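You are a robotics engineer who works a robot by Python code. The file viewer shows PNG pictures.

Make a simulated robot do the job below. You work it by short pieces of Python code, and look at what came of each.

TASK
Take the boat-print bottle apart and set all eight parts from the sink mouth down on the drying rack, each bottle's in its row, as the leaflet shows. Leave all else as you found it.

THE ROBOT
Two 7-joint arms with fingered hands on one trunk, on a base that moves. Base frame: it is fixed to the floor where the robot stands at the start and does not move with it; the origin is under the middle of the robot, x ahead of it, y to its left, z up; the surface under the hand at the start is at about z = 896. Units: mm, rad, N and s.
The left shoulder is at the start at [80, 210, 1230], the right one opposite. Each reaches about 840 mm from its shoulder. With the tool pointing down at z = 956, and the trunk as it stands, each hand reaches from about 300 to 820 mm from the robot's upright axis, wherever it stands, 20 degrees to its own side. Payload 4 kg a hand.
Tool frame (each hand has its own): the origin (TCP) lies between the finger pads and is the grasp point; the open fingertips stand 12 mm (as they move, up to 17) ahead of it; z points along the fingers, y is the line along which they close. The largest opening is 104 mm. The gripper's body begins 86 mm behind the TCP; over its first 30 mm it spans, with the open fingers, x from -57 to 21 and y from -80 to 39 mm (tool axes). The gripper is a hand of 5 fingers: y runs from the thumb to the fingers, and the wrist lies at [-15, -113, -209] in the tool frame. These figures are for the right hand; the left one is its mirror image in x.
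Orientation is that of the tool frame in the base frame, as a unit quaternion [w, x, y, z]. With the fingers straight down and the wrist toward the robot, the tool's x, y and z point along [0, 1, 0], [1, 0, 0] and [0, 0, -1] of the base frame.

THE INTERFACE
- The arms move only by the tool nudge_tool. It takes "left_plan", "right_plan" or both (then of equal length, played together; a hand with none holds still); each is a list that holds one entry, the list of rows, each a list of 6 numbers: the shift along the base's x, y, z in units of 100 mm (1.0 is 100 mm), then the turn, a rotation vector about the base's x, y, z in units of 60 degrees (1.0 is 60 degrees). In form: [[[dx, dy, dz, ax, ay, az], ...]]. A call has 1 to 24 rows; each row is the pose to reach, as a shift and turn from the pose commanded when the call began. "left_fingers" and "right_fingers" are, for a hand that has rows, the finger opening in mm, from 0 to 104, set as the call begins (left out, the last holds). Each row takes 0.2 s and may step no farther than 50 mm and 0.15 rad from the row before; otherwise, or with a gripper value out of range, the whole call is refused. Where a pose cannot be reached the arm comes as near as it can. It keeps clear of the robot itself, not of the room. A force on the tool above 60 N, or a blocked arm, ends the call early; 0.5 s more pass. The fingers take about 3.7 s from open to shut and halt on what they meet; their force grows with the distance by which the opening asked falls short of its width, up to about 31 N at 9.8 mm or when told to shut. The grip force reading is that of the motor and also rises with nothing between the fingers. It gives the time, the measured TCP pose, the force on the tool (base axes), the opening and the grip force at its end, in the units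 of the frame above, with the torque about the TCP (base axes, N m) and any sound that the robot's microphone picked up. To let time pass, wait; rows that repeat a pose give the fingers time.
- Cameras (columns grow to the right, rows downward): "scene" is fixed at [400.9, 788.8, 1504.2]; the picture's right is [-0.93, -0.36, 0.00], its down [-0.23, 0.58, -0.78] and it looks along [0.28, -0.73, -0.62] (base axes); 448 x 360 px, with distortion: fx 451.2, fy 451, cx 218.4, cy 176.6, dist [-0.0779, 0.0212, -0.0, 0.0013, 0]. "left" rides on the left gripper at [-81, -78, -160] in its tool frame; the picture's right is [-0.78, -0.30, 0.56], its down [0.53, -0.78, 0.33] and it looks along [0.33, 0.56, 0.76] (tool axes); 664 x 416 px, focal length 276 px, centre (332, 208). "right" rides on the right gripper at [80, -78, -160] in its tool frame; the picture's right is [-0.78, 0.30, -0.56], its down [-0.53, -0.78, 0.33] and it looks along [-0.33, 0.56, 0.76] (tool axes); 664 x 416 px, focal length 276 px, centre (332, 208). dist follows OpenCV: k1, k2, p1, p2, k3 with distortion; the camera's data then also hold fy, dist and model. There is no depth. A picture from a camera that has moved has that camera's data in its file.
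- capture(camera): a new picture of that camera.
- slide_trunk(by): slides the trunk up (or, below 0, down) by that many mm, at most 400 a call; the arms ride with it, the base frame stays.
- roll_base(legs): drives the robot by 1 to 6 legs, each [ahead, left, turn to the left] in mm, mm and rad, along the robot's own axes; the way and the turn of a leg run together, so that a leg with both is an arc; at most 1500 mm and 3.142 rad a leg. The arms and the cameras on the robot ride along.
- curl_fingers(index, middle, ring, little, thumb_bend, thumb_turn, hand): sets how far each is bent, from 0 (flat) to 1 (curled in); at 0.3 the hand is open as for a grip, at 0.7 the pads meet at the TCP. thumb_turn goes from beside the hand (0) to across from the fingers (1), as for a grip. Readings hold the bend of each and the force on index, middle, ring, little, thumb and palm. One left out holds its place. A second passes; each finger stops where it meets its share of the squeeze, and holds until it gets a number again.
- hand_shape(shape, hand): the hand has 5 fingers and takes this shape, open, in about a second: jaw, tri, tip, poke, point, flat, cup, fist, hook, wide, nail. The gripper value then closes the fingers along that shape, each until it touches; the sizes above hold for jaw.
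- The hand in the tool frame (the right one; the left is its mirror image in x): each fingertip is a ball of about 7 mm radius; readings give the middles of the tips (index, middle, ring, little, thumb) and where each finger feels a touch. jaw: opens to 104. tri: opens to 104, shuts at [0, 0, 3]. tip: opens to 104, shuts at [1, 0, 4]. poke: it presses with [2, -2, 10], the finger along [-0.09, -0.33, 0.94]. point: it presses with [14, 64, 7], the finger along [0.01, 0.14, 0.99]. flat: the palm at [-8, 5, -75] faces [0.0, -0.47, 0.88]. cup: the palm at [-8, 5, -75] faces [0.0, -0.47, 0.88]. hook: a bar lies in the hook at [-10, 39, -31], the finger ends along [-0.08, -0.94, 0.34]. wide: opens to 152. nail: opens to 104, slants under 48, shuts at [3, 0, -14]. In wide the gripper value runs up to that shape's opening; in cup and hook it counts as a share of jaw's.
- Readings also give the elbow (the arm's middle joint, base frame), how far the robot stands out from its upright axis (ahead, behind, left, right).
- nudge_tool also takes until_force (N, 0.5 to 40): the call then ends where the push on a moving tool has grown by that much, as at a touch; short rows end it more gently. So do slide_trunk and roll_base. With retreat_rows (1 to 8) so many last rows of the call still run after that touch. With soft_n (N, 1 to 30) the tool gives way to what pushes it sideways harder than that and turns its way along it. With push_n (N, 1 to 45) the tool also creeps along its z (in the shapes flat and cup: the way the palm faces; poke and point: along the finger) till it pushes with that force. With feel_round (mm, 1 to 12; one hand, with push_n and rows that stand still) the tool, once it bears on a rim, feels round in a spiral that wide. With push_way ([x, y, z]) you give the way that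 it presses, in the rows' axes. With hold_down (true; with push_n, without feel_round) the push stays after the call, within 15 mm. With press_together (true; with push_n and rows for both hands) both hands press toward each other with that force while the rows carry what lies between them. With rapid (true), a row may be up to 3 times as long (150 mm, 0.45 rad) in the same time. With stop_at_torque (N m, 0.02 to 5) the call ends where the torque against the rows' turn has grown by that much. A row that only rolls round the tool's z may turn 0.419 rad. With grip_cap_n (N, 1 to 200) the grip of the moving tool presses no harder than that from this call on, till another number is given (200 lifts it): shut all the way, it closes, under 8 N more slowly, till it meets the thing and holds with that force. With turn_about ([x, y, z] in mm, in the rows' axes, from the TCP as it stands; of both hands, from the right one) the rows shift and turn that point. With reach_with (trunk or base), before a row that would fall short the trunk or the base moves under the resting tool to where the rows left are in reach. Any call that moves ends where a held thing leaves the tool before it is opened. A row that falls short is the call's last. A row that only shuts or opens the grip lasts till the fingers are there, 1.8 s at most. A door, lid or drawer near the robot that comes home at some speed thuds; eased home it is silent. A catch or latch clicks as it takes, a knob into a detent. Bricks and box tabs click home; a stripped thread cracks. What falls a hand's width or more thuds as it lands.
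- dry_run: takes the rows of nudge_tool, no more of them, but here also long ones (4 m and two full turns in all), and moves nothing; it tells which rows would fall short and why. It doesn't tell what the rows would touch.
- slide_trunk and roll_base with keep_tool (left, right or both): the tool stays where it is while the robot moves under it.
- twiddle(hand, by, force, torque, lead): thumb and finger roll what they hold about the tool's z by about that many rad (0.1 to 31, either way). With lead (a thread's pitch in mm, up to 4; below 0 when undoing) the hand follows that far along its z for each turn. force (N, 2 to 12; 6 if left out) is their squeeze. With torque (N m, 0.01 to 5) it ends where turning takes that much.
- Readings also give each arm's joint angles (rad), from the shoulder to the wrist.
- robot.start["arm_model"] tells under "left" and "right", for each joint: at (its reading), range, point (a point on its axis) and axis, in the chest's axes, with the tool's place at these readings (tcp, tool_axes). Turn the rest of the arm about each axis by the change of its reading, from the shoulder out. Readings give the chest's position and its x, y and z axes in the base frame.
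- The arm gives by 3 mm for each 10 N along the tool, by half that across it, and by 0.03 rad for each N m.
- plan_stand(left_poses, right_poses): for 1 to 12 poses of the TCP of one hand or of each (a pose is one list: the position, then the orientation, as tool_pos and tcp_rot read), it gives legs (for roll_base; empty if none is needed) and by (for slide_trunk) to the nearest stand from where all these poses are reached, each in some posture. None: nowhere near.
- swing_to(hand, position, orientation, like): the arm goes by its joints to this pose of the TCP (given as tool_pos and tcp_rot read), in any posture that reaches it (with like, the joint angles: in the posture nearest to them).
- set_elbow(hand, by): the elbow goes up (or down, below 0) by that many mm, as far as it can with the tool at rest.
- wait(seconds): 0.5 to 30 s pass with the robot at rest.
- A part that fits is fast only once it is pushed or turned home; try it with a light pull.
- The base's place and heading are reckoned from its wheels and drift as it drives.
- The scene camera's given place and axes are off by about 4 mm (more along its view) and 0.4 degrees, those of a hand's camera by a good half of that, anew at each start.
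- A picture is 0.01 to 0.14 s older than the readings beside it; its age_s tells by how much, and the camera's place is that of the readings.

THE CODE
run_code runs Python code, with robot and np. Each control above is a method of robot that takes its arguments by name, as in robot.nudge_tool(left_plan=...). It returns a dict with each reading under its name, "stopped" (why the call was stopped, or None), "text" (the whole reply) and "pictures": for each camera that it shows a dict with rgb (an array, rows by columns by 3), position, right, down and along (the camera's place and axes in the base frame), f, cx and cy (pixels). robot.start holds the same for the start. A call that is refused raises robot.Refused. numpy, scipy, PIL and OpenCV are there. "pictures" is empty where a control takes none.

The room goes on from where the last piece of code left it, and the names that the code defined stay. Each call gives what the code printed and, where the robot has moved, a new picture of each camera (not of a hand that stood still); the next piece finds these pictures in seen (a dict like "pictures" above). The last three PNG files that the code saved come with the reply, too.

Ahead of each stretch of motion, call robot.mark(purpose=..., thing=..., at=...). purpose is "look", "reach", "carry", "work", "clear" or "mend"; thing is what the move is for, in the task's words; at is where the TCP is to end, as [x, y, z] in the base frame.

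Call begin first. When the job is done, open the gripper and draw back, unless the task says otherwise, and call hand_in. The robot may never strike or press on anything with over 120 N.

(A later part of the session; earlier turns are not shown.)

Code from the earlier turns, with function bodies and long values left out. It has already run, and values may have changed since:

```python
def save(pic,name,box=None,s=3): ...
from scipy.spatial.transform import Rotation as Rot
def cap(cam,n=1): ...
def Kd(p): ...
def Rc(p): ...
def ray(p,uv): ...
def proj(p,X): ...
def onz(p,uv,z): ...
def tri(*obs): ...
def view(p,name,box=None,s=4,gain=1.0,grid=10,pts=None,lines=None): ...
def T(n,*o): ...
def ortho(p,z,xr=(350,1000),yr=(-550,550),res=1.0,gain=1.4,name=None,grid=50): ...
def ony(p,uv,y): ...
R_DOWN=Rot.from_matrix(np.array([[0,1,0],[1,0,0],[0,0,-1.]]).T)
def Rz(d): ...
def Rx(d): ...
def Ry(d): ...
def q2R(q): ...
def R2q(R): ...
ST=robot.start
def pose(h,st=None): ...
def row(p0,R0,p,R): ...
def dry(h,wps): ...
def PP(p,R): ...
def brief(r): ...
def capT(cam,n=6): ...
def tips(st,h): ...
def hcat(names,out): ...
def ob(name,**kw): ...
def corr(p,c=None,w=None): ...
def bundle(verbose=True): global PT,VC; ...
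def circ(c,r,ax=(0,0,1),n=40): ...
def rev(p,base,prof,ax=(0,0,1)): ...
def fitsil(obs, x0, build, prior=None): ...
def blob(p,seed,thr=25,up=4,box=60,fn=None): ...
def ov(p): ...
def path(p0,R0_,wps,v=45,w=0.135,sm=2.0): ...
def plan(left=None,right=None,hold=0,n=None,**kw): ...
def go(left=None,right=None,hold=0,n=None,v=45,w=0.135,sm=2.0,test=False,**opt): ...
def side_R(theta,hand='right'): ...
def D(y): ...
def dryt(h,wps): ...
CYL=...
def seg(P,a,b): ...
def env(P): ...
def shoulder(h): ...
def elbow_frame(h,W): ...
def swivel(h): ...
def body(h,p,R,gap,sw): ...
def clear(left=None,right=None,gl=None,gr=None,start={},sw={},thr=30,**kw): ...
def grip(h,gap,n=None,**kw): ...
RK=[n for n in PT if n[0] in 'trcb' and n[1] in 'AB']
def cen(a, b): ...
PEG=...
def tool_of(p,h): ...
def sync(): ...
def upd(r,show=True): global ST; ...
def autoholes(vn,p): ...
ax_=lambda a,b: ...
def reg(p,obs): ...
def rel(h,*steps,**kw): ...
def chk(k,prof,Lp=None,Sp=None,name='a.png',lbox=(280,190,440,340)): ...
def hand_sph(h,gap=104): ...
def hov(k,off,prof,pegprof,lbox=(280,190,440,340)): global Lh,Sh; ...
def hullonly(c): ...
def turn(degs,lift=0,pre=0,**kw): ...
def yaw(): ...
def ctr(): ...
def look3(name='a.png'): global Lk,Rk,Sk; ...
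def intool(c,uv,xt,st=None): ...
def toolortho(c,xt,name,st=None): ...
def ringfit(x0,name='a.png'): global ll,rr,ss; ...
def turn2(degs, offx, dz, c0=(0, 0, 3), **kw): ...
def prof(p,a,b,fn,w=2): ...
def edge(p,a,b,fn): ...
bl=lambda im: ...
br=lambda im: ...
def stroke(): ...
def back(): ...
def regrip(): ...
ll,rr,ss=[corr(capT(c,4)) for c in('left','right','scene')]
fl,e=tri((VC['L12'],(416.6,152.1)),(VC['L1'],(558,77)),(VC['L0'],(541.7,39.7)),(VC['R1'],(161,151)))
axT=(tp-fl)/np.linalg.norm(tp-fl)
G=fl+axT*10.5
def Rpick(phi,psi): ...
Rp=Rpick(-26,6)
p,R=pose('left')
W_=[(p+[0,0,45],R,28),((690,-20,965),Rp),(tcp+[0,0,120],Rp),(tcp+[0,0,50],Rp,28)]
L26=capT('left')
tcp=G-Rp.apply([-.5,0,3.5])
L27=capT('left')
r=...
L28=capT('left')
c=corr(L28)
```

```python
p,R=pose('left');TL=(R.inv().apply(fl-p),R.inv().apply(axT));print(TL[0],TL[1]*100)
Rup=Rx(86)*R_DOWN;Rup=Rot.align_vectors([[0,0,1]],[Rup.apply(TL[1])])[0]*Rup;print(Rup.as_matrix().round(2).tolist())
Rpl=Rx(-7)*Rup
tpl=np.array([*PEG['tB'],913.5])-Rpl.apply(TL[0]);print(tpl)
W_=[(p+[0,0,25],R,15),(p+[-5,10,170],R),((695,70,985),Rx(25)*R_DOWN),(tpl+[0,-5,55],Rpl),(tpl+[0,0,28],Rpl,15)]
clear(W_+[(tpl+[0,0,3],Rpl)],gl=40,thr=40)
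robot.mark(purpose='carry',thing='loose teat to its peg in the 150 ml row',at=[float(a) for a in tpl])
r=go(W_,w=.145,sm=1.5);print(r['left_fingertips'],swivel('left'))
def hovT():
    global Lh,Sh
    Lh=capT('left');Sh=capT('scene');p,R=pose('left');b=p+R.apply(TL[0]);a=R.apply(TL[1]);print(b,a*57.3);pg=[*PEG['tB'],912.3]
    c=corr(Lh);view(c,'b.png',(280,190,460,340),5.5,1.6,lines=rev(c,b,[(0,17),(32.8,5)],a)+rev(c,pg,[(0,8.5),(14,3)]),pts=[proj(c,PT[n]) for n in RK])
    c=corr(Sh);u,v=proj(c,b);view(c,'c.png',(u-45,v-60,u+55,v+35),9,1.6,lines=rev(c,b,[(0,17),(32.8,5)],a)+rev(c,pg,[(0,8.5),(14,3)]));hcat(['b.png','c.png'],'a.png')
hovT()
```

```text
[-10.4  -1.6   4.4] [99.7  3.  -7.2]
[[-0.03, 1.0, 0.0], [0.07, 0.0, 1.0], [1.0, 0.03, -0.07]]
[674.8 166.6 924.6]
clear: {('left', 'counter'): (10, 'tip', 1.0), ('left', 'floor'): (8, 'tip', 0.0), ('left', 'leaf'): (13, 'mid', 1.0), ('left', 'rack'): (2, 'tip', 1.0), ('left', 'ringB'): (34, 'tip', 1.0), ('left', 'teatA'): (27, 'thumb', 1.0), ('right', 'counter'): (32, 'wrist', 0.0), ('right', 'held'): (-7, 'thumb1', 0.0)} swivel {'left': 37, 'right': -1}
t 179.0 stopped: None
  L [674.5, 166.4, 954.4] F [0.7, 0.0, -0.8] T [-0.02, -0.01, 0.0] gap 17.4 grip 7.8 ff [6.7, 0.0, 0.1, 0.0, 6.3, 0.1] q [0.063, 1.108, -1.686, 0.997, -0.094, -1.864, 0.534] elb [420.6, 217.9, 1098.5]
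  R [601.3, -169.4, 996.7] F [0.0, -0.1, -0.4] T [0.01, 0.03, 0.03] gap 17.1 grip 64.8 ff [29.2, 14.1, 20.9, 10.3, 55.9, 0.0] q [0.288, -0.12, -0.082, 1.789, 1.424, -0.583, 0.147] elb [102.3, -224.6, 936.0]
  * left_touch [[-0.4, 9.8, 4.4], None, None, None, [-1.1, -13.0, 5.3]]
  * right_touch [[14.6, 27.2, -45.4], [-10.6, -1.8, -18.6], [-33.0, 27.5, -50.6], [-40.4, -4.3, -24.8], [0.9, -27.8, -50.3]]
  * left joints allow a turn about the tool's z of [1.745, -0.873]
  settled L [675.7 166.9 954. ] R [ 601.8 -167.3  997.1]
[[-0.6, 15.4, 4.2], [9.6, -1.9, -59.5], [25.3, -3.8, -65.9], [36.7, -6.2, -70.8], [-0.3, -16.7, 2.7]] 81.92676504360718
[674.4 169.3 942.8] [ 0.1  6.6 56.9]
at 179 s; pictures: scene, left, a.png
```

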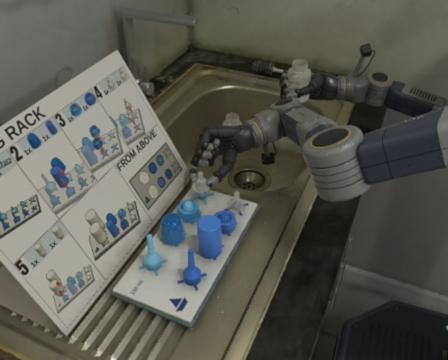

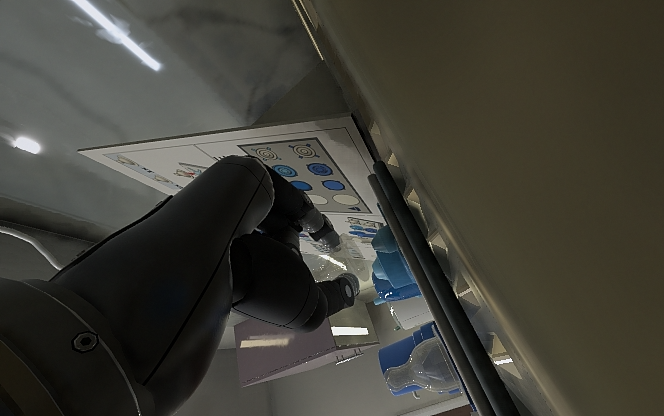

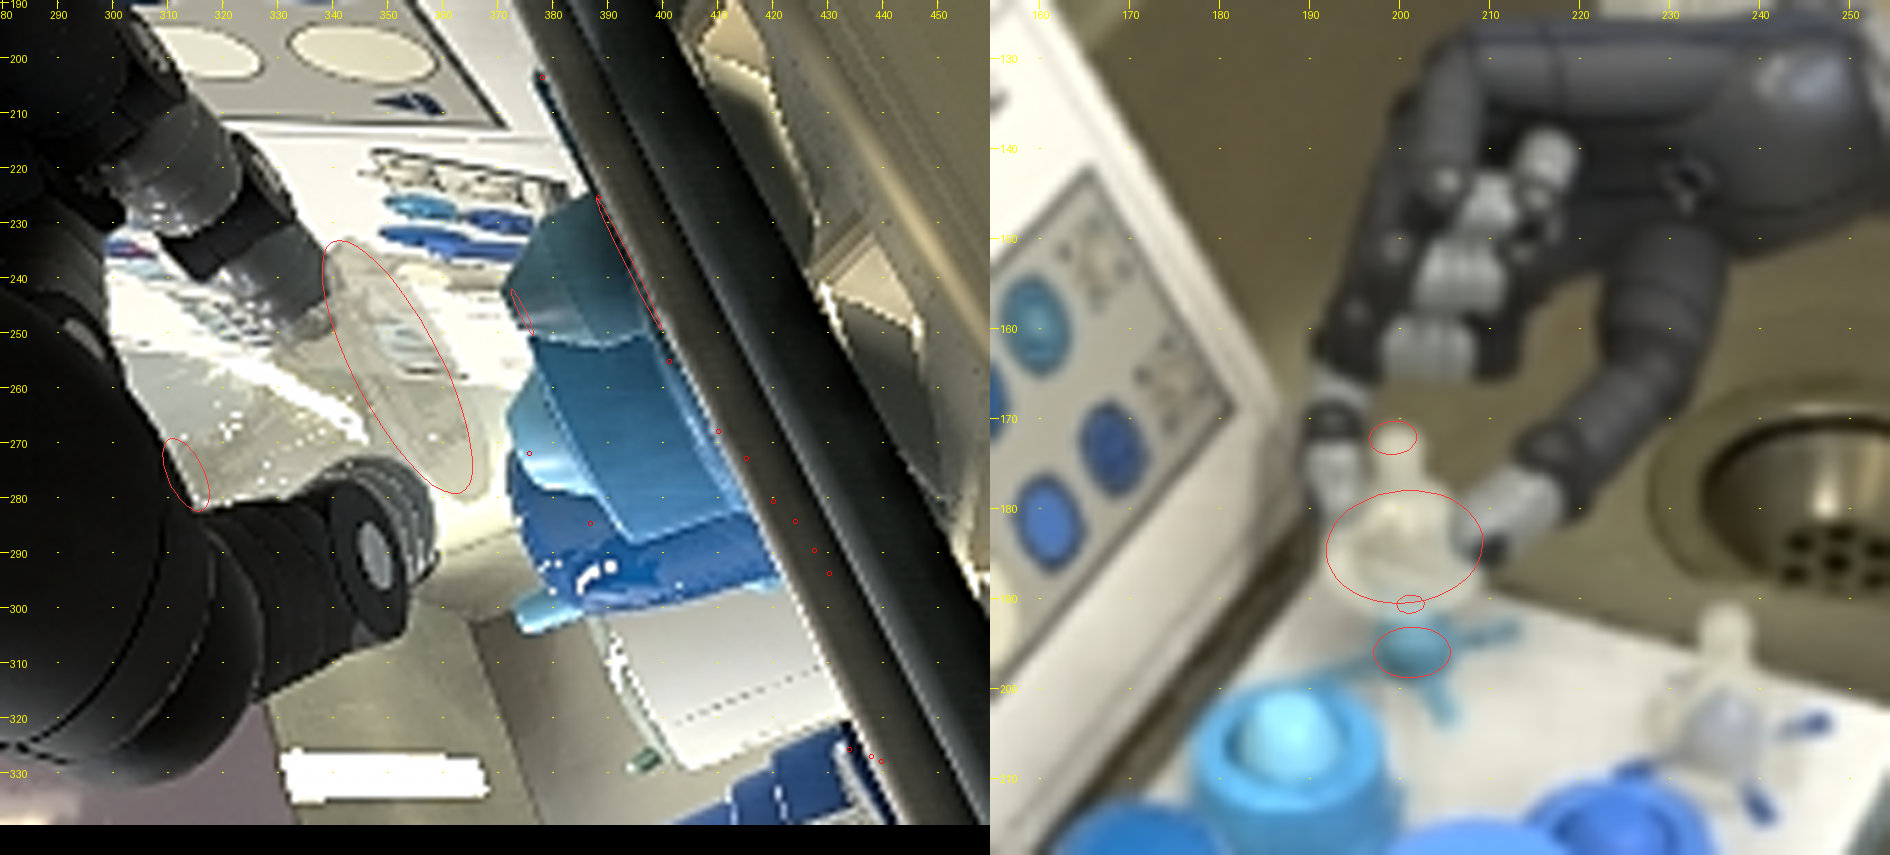

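```python
r=rel('left',([-.8,-2,-12],5),([-.8,-2,-31],3),sm=.5,until_force=1.8);print(r['left_fingertips'])
hovT()
```

```text
t 181.7 stopped: stopped in row 10 (left hand): the force on the tool changed by as much as was asked; the commanded pose now lies on the row's line, as far along as the tool got
  L [672.5, 164.0, 925.2] F [1.7, -0.7, 0.3] T [0.0, 0.03, 0.02] gap 17.3 grip 8.1 ff [7.4, 0.1, 0.0, 0.1, 6.3, 0.1] q [0.017, 1.065, -1.702, 0.904, -0.087, -1.82, 0.595] elb [420.7, 205.6, 1087.4]
  R [601.3, -169.6, 996.6] F [0.1, 0.4, -0.4] T [0.0, 0.01, 0.01] gap 17.1 grip 65.3 ff [29.4, 14.0, 21.1, 10.3, 56.0, 0.0] q [0.288, -0.12, -0.082, 1.785, 1.429, -0.581, 0.14] elb [101.5, -225.7, 936.1]
  * left_touch [[-0.5, 9.5, 5.1], None, None, None, [-0.1, -12.1, 4.5]]
  * right_touch [[14.3, 27.1, -45.8], [-11.0, -3.1, -18.4], [-33.4, 26.6, -50.4], [-39.8, -4.3, -25.3], [0.9, -28.4, -50.9]]
  * left joints allow a turn about the tool's z of [1.571, -0.873]
  * stopped in row 10 (left hand) the force on the tool changed by as much as was asked; the commanded pose now lies on the row's line, as far along as the tool got
  settled L [673.6 165.1 924.5] R [ 601.9 -167.5  997. ]
[[-0.6, 15.4, 4.2], [9.6, -1.9, -59.5], [25.3, -3.8, -65.9], [36.7, -6.2, -70.8], [-0.6, -16.9, 2.8]]
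[672.3 167.4 913.4] [-0.   6.6 56.9]
at 182 s; pictures: scene, left, a.png
```

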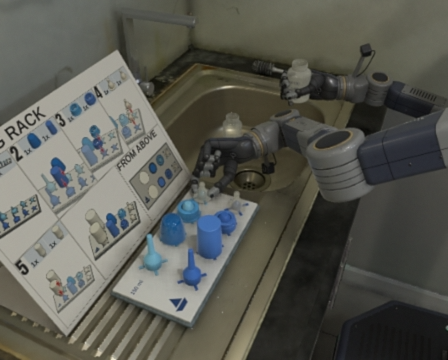

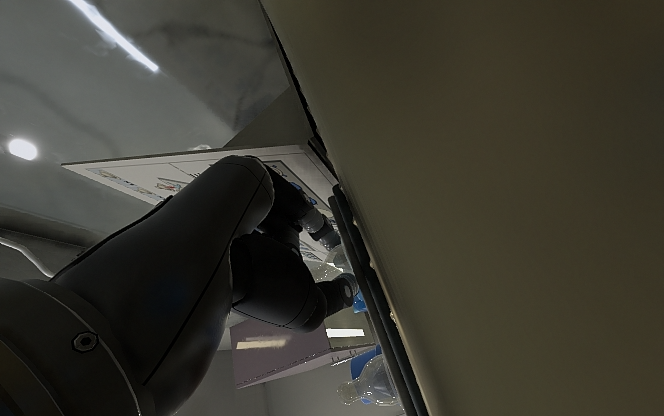

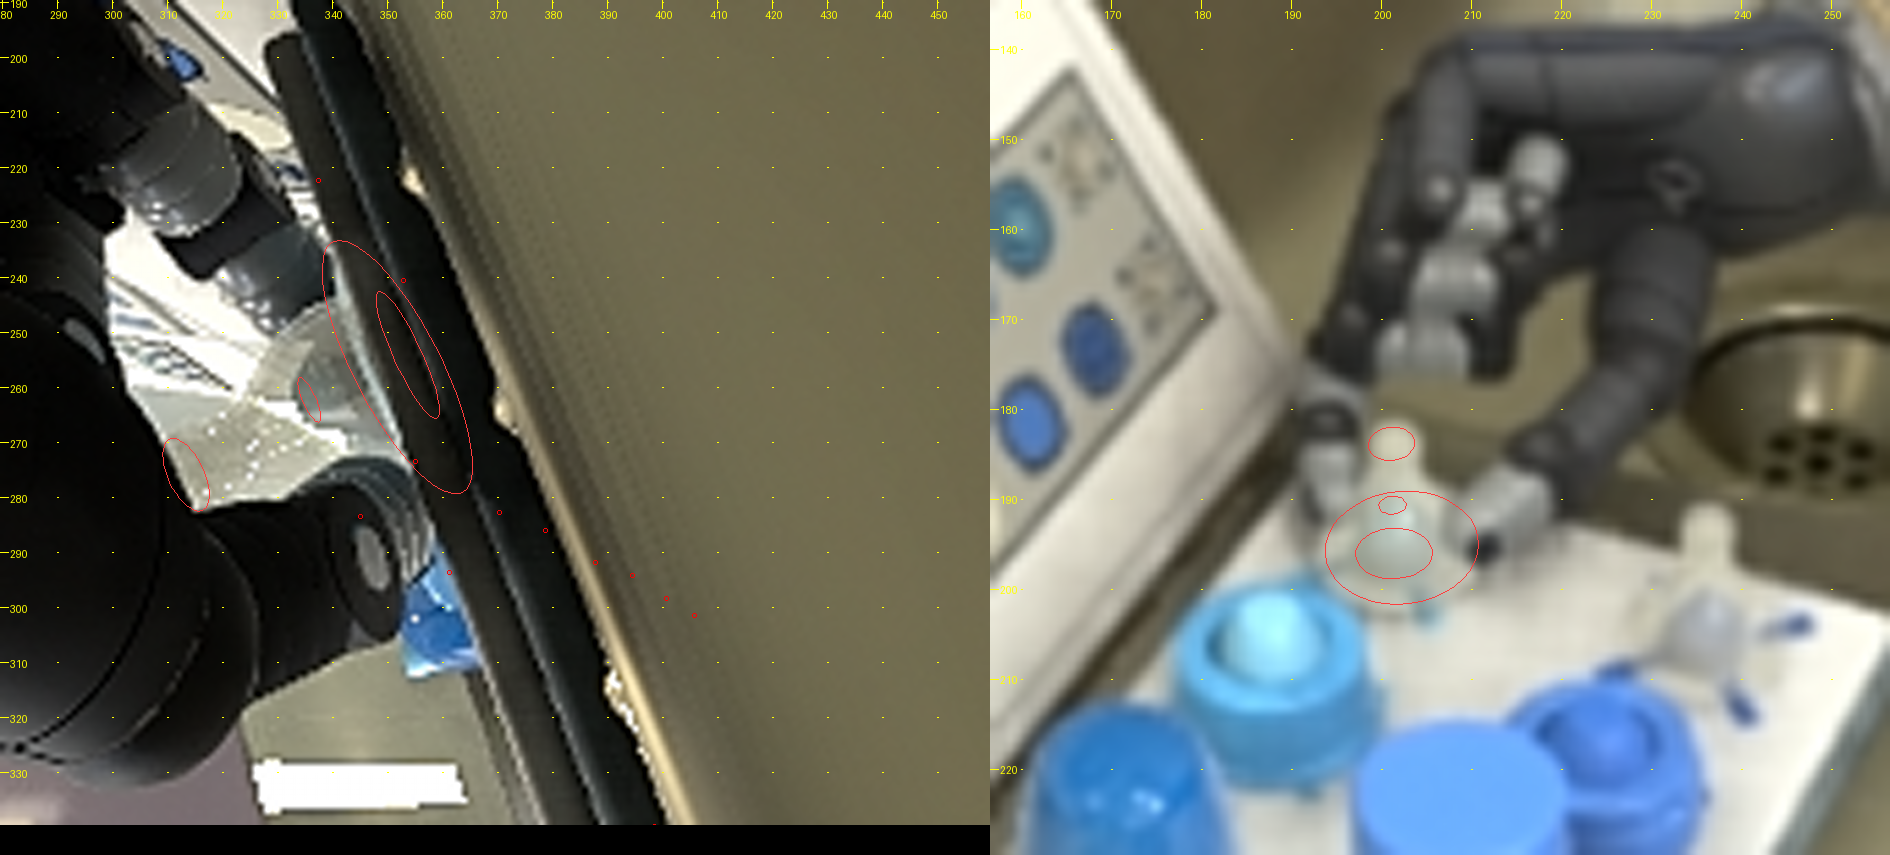

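```python
robot.mark(purpose='clear',thing='loose teat on its peg',at=[672,155,985])
r=grip('left',46,n=1)
CYL['teatB']=(*PEG['tB'],900,952,12);CYL.pop('held')
pr,Rr=pose('right')
BR=(Rr.inv().apply(np.array([574,-207.5,958.5])-pr),Rr.inv().apply(np.array(ax_(1.7,2))/np.linalg.norm(ax_(1.7,2))));print(BR[0],BR[1]*100)
Rf=side_R(30,'left');Rf=Rot.align_vectors([[0,0,-1]],[Rf.apply(BR[1])])[0]*Rf
HB=np.array([605,-110,1055.]);pf=HB-Rf.apply(BR[0]);print(pf)
p,R=pose('left')
Lw=[(p+[0,-4,50],R,20),((665,120,1060),Rz(-15)*Rx(45)*R_DOWN),((630,10,1150),D(-65)),((605,-105,1125),D(-88))]
for sg in(1,-1):
    dR=Rf*Rr.inv();rv=dR.as_rotvec();a=np.linalg.norm(rv);k=rv/a
    if sg<0: a-=2*np.pi
    Rw=[(pr+(pf-pr)*np.array([t,t*t,min(1,2*t)])+[0,0,12*np.sin(np.pi*t)],Rot.from_rotvec(k*a*t)*Rr) for t in(.25,.5,.75,1)]
    print(k*a,Rw[1][1].apply([1,0,0]));clear(Lw,Rw,thr=45,sw={'left':55},w=.147,sm=1.5);go(Lw,Rw,test=True,w=.147,sm=1.5)
```

```text
t 183.4 stopped: None
  L [673.3, 165.0, 924.5] F [0.7, 0.4, 0.1] T [0.02, 0.01, 0.0] gap 45.3 grip 0.1 ff [0.0, 0.0, 0.1, 0.0, 0.0, 0.0] q [0.023, 1.065, -1.702, 0.908, -0.089, -1.82, 0.593] elb [418.3, 205.6, 1086.3]
  R [601.3, -169.4, 996.7] F [0.4, -0.2, -0.6] T [0.0, 0.0, 0.04] gap 17.1 grip 65.7 ff [29.3, 14.0, 21.0, 10.3, 56.1, 0.0] q [0.288, -0.12, -0.082, 1.785, 1.429, -0.581, 0.14] elb [101.5, -225.7, 936.1]
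  * left_mean force [0.21, -0.58, -0.04]
  * right_mean force [-0.21, 0.3, -0.2]
  * right_touch [[14.2, 26.8, -44.4], [-9.9, -2.7, -18.6], [-33.1, 26.6, -51.5], [-40.5, -4.3, -25.2], [0.2, -27.5, -50.9]]
  * left joints allow a turn about the tool's z of [1.571, -0.873]
  settled L [672.9 166.2 925.2] R [ 601.8 -167.3  997.1]
[-39.   -3.2 -48.5] [99.9  2.7  3.7]
[ 644.6  -84.7 1014.2]
[-2.3 -2.2  0.1] [-0.7  0.7 -0. ]
clear: {('left', 'counter'): (8, 'tip', 0.0), ('left', 'leaf'): (12, 'mid', 0.0), ('left', 'rack'): (0, 'tip', 0.0), ('left', 'pegrB'): (44, 'tip', 0.0), ('left', 'ringB'): (34, 'tip', 0.0), ('left', 'ringA'): (45, 'thumb', 0.0), ('left', 'teatA'): (23, 'thumb', 0.0), ('left', 'teatB'): (9, 'tip', 0.0), ('right', 'counter'): (7, 'fore', 0.33)} swivel {'left': 55, 'right': -1}
23 rows; ['every row is in reach']
[ 2.3  2.2 -0.1] [ 0.7 -0.7  0. ]
clear: {('left', 'counter'): (8, 'tip', 0.0), ('left', 'leaf'): (12, 'mid', 0.0), ('left', 'rack'): (0, 'tip', 0.0), ('left', 'pegrB'): (44, 'tip', 0.0), ('left', 'ringB'): (34, 'tip', 0.0), ('left', 'ringA'): (45, 'thumb', 0.0), ('left', 'teatA'): (23, 'thumb', 0.0), ('left', 'teatB'): (9, 'tip', 0.0), ('right', 'counter'): (32, 'wrist', 0.0)} swivel {'left': 55, 'right': -1}
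23 rows; ['every row is in reach']
at 183 s; pictures: scene, left
```

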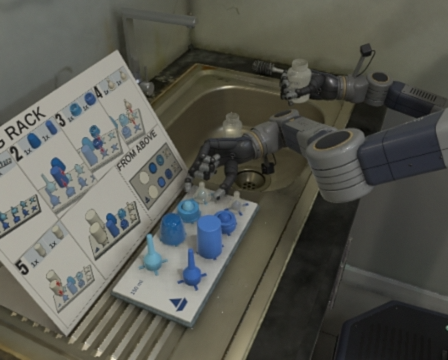

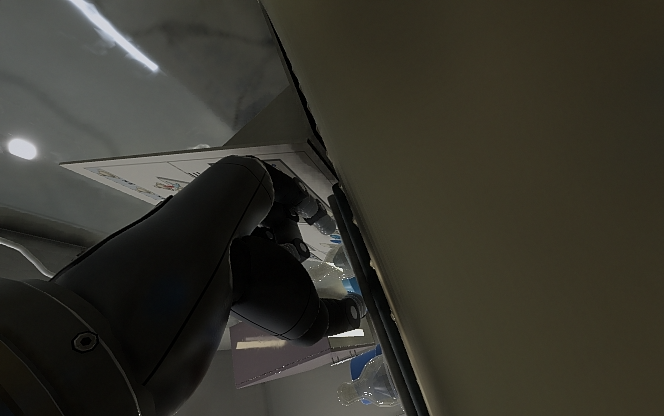

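```python
HB=np.array([600,-90,1058.]);pf=HB-Rf.apply(BR[0]);rv=(Rf*Rr.inv()).as_rotvec()
def RW(t):return (pr+(pf-pr)*np.array([t,t**2.5,min(1,2*t)])+[0,0,35*np.sin(np.pi*t)],Rot.from_rotvec(rv*t)*Rr)
Lw=[(p+[0,-4,50],R,20),((665,130,1060),Rz(-15)*Rx(45)*R_DOWN),((625,20,1155),D(-65)),((602,-85,1150),D(-88))]
Rw=[RW(t) for t in(.1,.25,.45,.65,.82)]
clear(Lw,Rw,thr=45,sw={'left':55},w=.147,sm=1.5)
robot.mark(purpose='carry',thing='boat-print bottle, turned mouth down for the left hand',at=[float(a) for a in pf])
r=go(Lw,Rw,w=.147,sm=1.5);print(swivel('left'),swivel('right'))
```

```text
clear: {('left', 'counter'): (8, 'tip', 0.0), ('left', 'leaf'): (12, 'mid', 0.0), ('left', 'rack'): (0, 'tip', 0.0), ('left', 'pegrB'): (44, 'tip', 0.0), ('left', 'ringB'): (34, 'tip', 0.0), ('left', 'ringA'): (45, 'thumb', 0.0), ('left', 'teatA'): (23, 'thumb', 0.0), ('left', 'teatB'): (9, 'tip', 0.0), ('right', 'counter'): (21, 'fore', 0.33), 'LR': (31, 'tip/knuckle', 1.0)} swivel {'left': 55, 'right': -1}
t 187.9 stopped: None
  L [602.7, -88.1, 1149.8] F [0.5, 1.2, -0.7] T [0.0, 0.0, -0.01] gap 45.3 grip 0.0 ff [0.1, 0.1, 0.0, 0.0, 0.0, 0.0] q [0.03, 1.442, -0.726, 1.058, 1.384, -1.691, -0.611] elb [451.6, 203.9, 1175.0]
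  R [632.6, -105.8, 1036.3] F [-0.7, 0.4, -0.7] T [0.01, -0.02, 0.01] gap 17.1 grip 64.3 ff [29.0, 13.7, 20.7, 10.2, 55.6, 0.0] q [0.283, 0.307, -0.108, 1.506, 1.71, -1.267, -2.419] elb [224.5, -261.5, 936.7]
  * right_touch [[14.2, 26.3, -44.9], [-9.9, -3.8, -18.1], [-32.5, 27.0, -50.7], [-40.2, -4.6, -25.4], [1.4, -27.6, -51.3]]
  * left joints allow a turn about the tool's z of [0.873, -2.618]
  * right joints allow a turn about the tool's z of [1.396, -4.363]
  settled L [ 603.6  -87.2 1149.2] R [ 632.  -106.1 1036.8]
43.710059776595934 1.9180662597323104
at 188 s; pictures: scene, right, left
```

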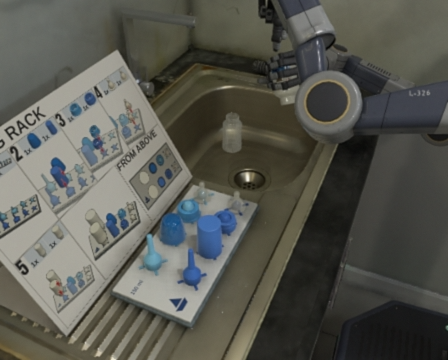

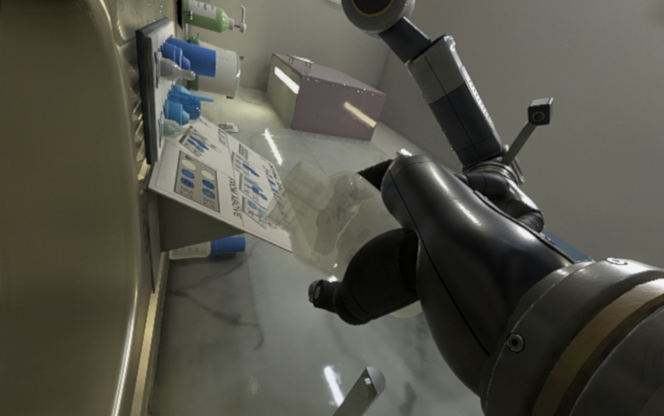

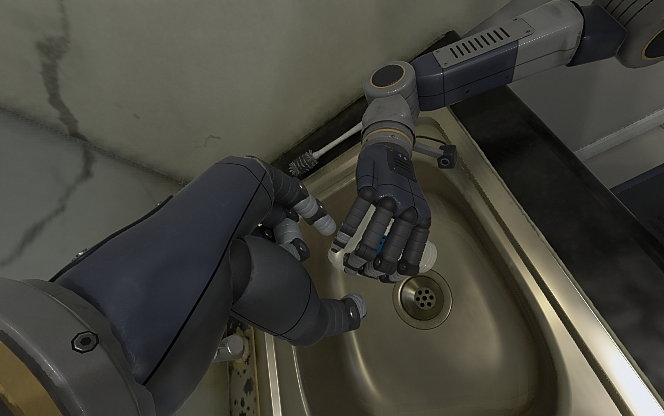

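```python
r=go([((600,-90,1115),D(-88),10)],[RW(.91),RW(1)],w=.13,sm=1.5);print(swivel('right'))
robot.mark(purpose='reach',thing='base of the boat-print bottle',at=[600,-90,1052])
r=upd(robot.curl_fingers(ring=0,little=0,hand='right'));print(r['right_fingertips'])
r=upd(robot.hand_shape(shape='tri',hand='left'),False)
def botview(base,ax,prof,name='a.png',cams=('left','right','scene')):
    global ll,rr,ss
    ll,rr,ss=[corr(capT(c,5)) for c in('left','right','scene')];ax=np.array(ax);ims=[]
    for c,n,hw,s in((ll,'b.png',75,5),(rr,'c.png',95,3.5),(ss,'d.png',35,7)):
        if c['cam'] not in cams: continue
        u,v=proj(c,base+ax*40);view(c,n,(u-hw,v-hw,u+hw,v+hw),s,1.6,lines=rev(c,base,prof,ax),grid=10 if s>4 else 20);ims.append(n)
    hcat(ims,name)
BP=[(0,24),(6,28),(68,27.5),(95,17)]
pr2,Rr2=pose('right');bb=pr2+Rr2.apply(BR[0]);ba=Rr2.apply(BR[1]);print(bb,ba*57.3);botview(bb,ba,BP)
```

```text
t 189.4 stopped: None
  L [598.4, -87.6, 1114.5] F [0.6, -0.2, 0.3] T [0.0, 0.0, -0.01] gap 45.3 grip 0.0 ff [0.0, 0.0, 0.1, 0.1, 0.1, 0.0] q [0.051, 1.349, -0.745, 1.131, 1.346, -1.644, -0.62] elb [442.1, 207.3, 1147.4]
  R [640.5, -65.9, 1016.5] F [1.1, 0.1, -0.3] T [0.04, 0.0, 0.01] gap 17.1 grip 64.5 ff [29.1, 13.7, 20.8, 10.2, 55.5, 0.1] q [0.223, 0.326, -0.19, 1.545, 1.47, -1.222, -2.806] elb [231.0, -259.4, 936.4]
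  * right_touch [[13.9, 26.8, -44.8], [-10.1, -3.4, -18.5], [-33.5, 27.2, -50.4], [-40.1, -4.5, -24.4], [1.7, -28.1, -50.7]]
  * left joints allow a turn about the tool's z of [0.873, -2.793]
  * right joints allow a turn about the tool's z of [1.571, -4.014]
  settled L [ 600.7  -87.5 1114.6] R [ 641.   -64.5 1016.6]
3.4848827337536528
t 190.7 stopped: None
  L [598.6, -87.6, 1114.7] F [0.8, -0.4, 0.3] T [0.02, 0.0, -0.04] gap 45.3 grip 0.0 ff [0.0, 0.1, 0.0, 0.0, 0.1, 0.0] q [0.051, 1.349, -0.745, 1.129, 1.346, -1.644, -0.62] elb [442.1, 207.3, 1147.4]
  R [640.4, -65.8, 1016.6] F [0.4, 0.5, -0.7] T [-0.01, -0.02, 0.0] gap 14.8 grip 46.0 ff [32.4, 17.3, 0.1, 0.0, 43.4, 0.1] q [0.223, 0.326, -0.19, 1.545, 1.471, -1.222, -2.803] elb [229.3, -263.4, 939.5]
  * left_mean force [0.23, -0.2, 0.05]
  * right_mean force [-0.09, 0.08, -0.17]
  * right_touch [[15.0, 27.4, -44.7], [-10.3, -0.6, -17.3], None, None, [1.7, -28.1, -48.4]]
  settled L [ 600.8  -87.6 1114.8] R [ 640.9  -64.4 1016.8]
[[9.2, 4.5, -9.5], [-10.3, -4.2, -14.1], [-32.4, 56.0, -2.5], [-41.8, 43.0, -12.7], [-1.5, -19.1, 4.3]]
[ 601.6  -89.7 1058. ] [ -0.6  -0.  -57.3]
at 196 s; pictures: scene, right, left, a.png
```

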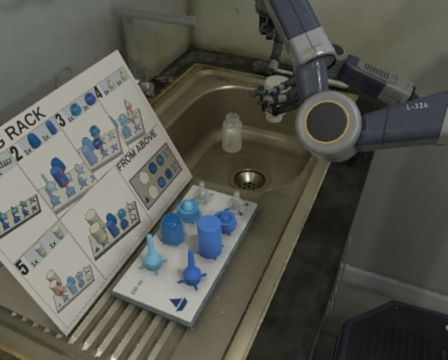

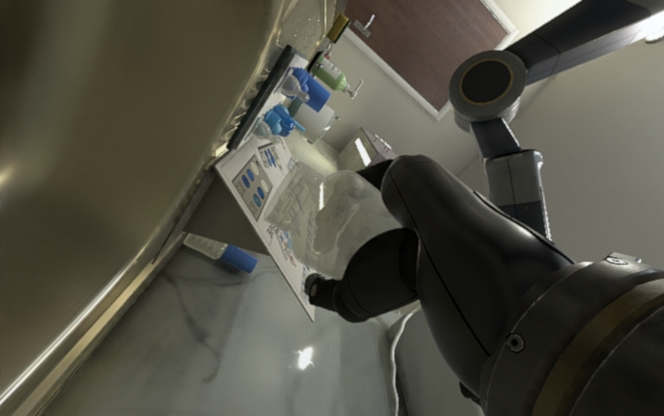

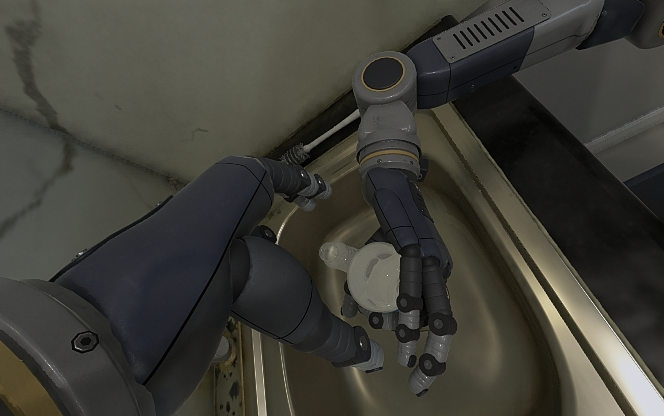

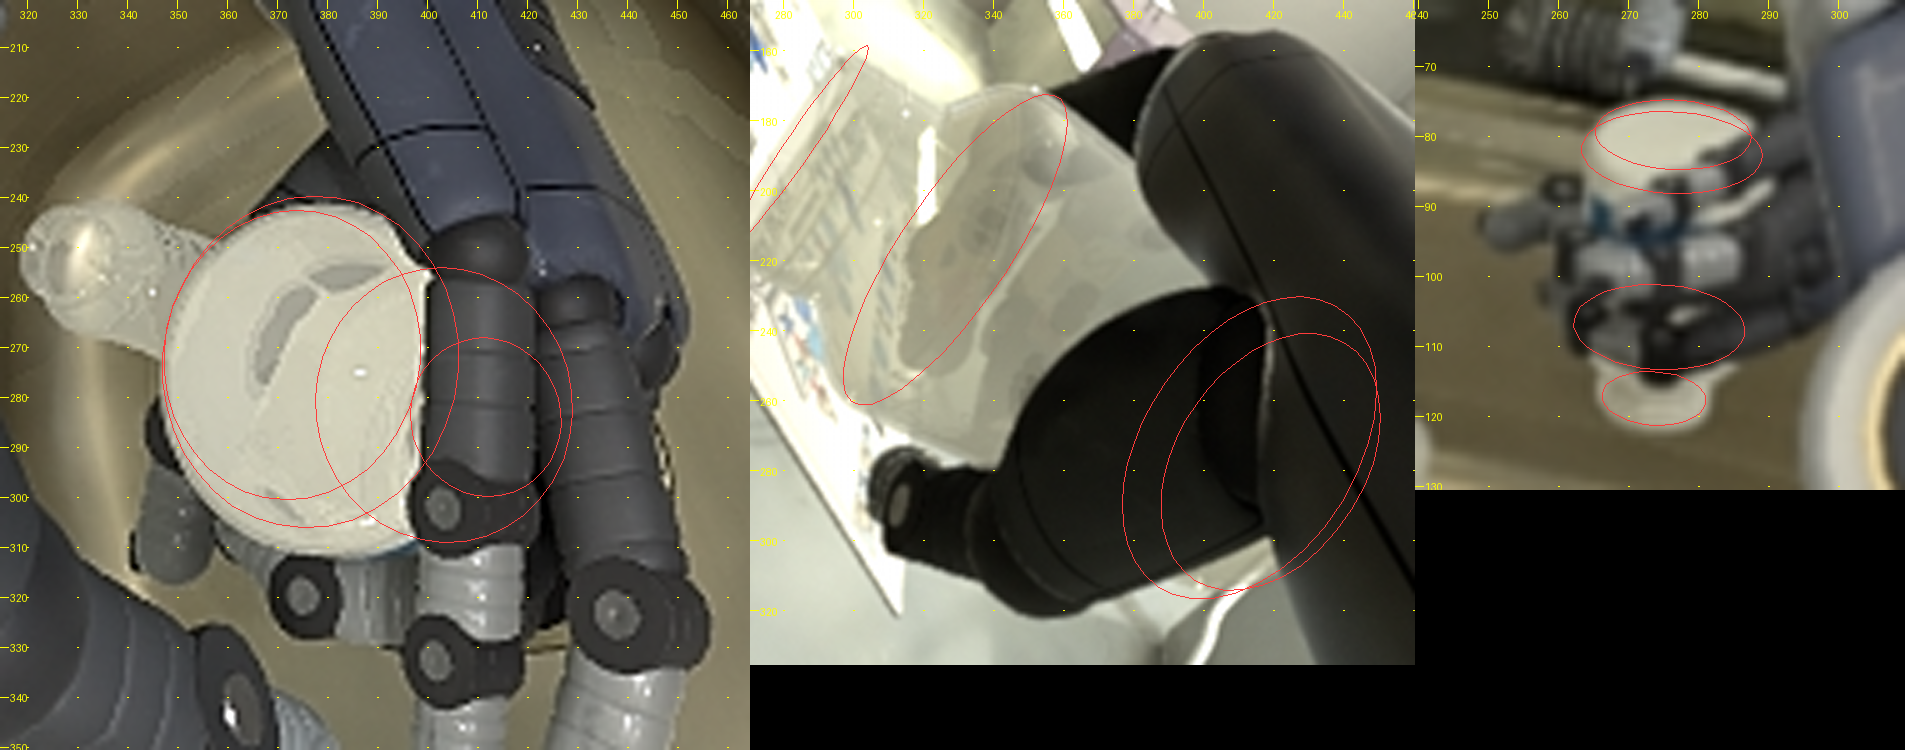

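```python
print(ST['right_bend'],ST['right_fingertips'],ST['right_finger forces'],ST['left_fingertips'])
ob_=[(ll,[(347,277),(350,260),(360,246.5),(375,241.5),(351,294),(362,306),(375,310.5)]),(ss,[(263.3,83),(267,77),(275,74.5),(284,76)])]
xb,e=fitsil(ob_,[600,-88,1058],lambda x:(x[:3],[(0,24),(2,27),(6,28.3),(20,28.3)],(0,0,-1)));print(xb,e)
om=[(ss,[(265.3,117),(281.7,118),(273,122.3)]),(rr,[(263.5,216),(301,160)])]
xm,e=fitsil(om,[600,-88,963],lambda x:(x[:3],[(0,17.5),(8,17.5)],(0,0,1)));print(xm,e)
view(ll,'b.png',(290,150,480,410),4,1.7,pts=list(proj(ll,tips(ST,'right'))),lines=rev(ll,xb,[(0,24),(9,28.3),(9,45)],(0,0,-1)))
ortho(ll,1052,xr=(520,690),yr=(-180,0),res=.18,gain=1.8,name='c.png',grid=10);hcat(['b.png','c.png'],'a.png')
```

```text
[0.75, 0.78, 0.24, 0.33, 0.62, 1.0] [[8.7, 3.7, -10.4], [-10.3, -4.2, -14.1], [-34.8, 67.5, -6.7], [-45.3, 55.7, -18.3], [-2.5, -18.6, 3.2]] [31.4, 17.8, 0.1, 0.0, 42.7, 0.0] [[-8.9, 57.9, 3.4], [9.2, 54.9, 3.6], [25.0, -6.8, -55.1], [37.6, -7.8, -62.2], [-0.1, -59.0, 1.5]]
[ 600.1  -85.8 1061. ] 0.46394037726625614
[601.8 -89.8 962.8] 0.6085938542781258
at 196 s; pictures: a.png
```

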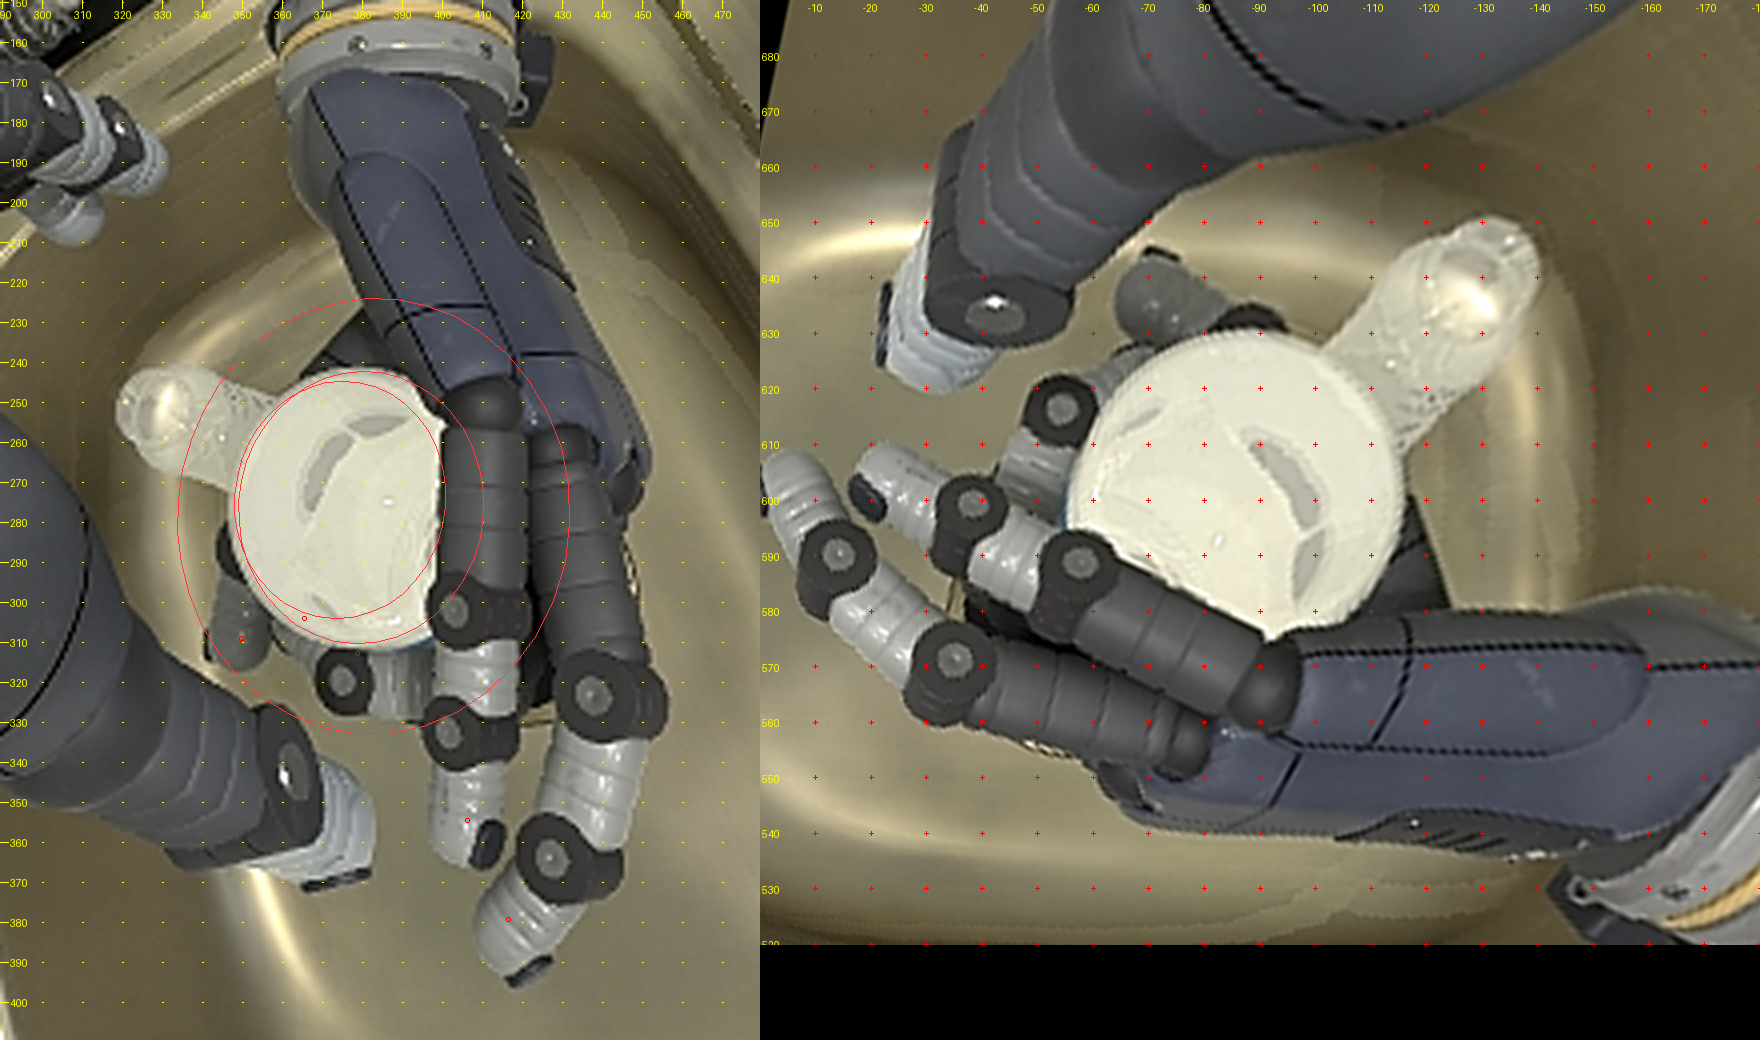

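```python
r=upd(robot.curl_fingers(ring=0,little=0,hand='right'));print(r['right_bend'],r['right_fingertips'])
ll=corr(capT('left',4))
view(ll,'b.png',(290,150,500,410),4,1.7,pts=list(proj(ll,tips(ST,'right'))),lines=rev(ll,xb,[(0,24),(9,28.3),(9,45)],(0,0,-1)))
ortho(ll,1060,xr=(520,690),yr=(-180,0),res=.18,gain=1.8,name='c.png',grid=10);hcat(['b.png','c.png'],'a.png')
```

```text
t 199.1 stopped: None
  L [598.5, -87.6, 1114.7] F [0.5, -0.3, 0.7] T [-0.01, 0.0, 0.01] gap 96.0 grip 0.1 ff [0.0, 0.0, 0.0, 0.1, 0.0, 0.0] q [0.051, 1.349, -0.745, 1.129, 1.346, -1.644, -0.62] elb [442.1, 207.3, 1147.4]
  R [640.4, -65.8, 1016.6] F [0.0, 0.6, -0.1] T [0.02, -0.02, 0.04] gap 14.6 grip 47.8 ff [32.7, 18.5, 0.1, 0.0, 44.9, 0.0] q [0.223, 0.326, -0.19, 1.545, 1.471, -1.222, -2.803] elb [229.3, -263.4, 939.5]
  * left_mean force [-0.12, 0.02, 0.03]
  * right_mean force [0.07, 0.02, -0.3]
  * right_touch [[14.7, 28.2, -45.6], [-10.1, -0.5, -18.2], None, None, [1.5, -27.4, -48.8]]
  settled L [ 600.7  -87.6 1114.7] R [ 640.9  -64.4 1016.8]
[0.75, 0.78, 0.03, 0.09, 0.62, 1.0] [[9.1, 3.5, -9.9], [-10.3, -4.2, -14.1], [-32.6, 94.5, -21.8], [-51.3, 71.7, -30.8], [-1.8, -20.6, 2.7]]
at 201 s; pictures: scene, a.png
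```

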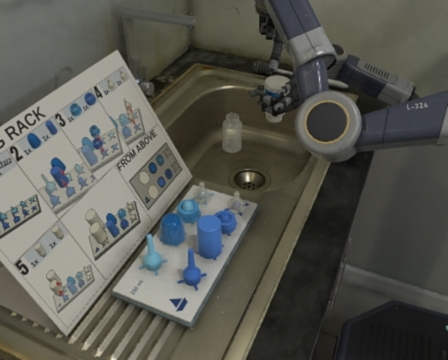

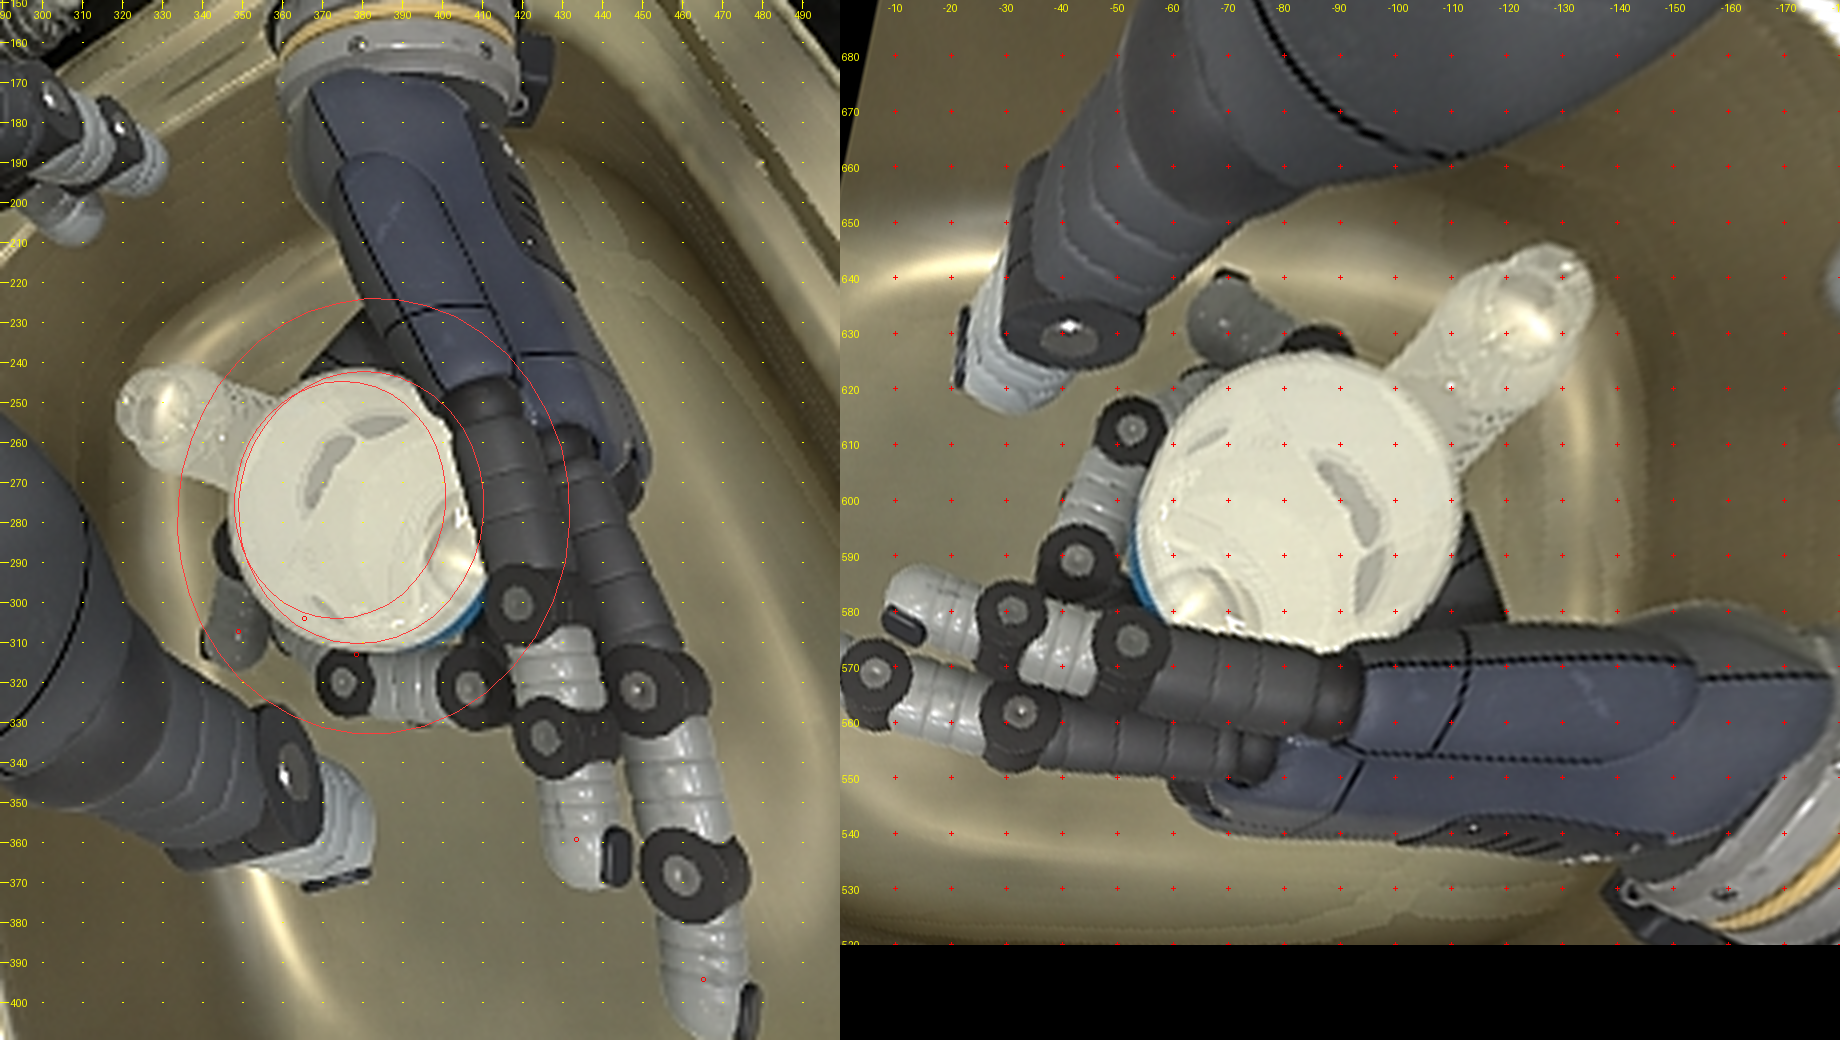

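```python
ab=np.array([1.2,-3,-98.]);ab/=np.linalg.norm(ab);Rg=Rot.align_vectors([ab],[[0,0,-1]])[0]*D(-86.5)
tg=np.array([601.8,-86.5,1052.3])
r=go([(tg-ab*35,Rg,12),(tg,Rg,5)],sm=1,left_fingers=76,until_force=3);print(r['left_fingertips'],r['right_fingertips'])
botview(xb,ab,BP)
```

```text
t 205.9 stopped: None
  L [601.1, -88.8, 1052.5] F [0.9, -0.4, -0.3] T [-0.01, 0.01, 0.02] gap 77.0 grip 0.1 ff [0.0, 0.0, 0.0, 0.0, 0.0, 0.0] q [0.101, 1.192, -0.799, 1.21, 1.29, -1.525, -0.644] elb [428.1, 224.9, 1103.3]
  R [639.6, -64.7, 1016.0] F [0.2, 0.3, 0.2] T [0.0, 0.01, 0.01] gap 14.6 grip 48.8 ff [32.5, 18.9, 0.0, 0.1, 45.3, 0.1] q [0.223, 0.323, -0.188, 1.541, 1.478, -1.218, -2.817] elb [230.0, -259.1, 937.1]
  * right_touch [[14.7, 28.0, -45.0], [-10.3, -0.2, -18.2], None, None, [1.8, -28.0, -49.4]]
  * left joints allow a turn about the tool's z of [1.047, -3.142]
  settled L [ 601.3  -87.5 1053.1] R [ 640.9  -64.5 1015.9]
[[-8.8, 45.3, 3.6], [8.7, 45.2, 4.0], [25.0, -6.8, -55.1], [37.6, -7.8, -62.2], [0.0, -46.1, 3.1]] [[9.1, 3.5, -9.9], [-10.2, -3.5, -14.4], [-32.5, 95.9, -22.4], [-51.8, 73.2, -32.3], [-1.8, -20.6, 2.7]]
at 206 s; pictures: scene, left, a.png
```

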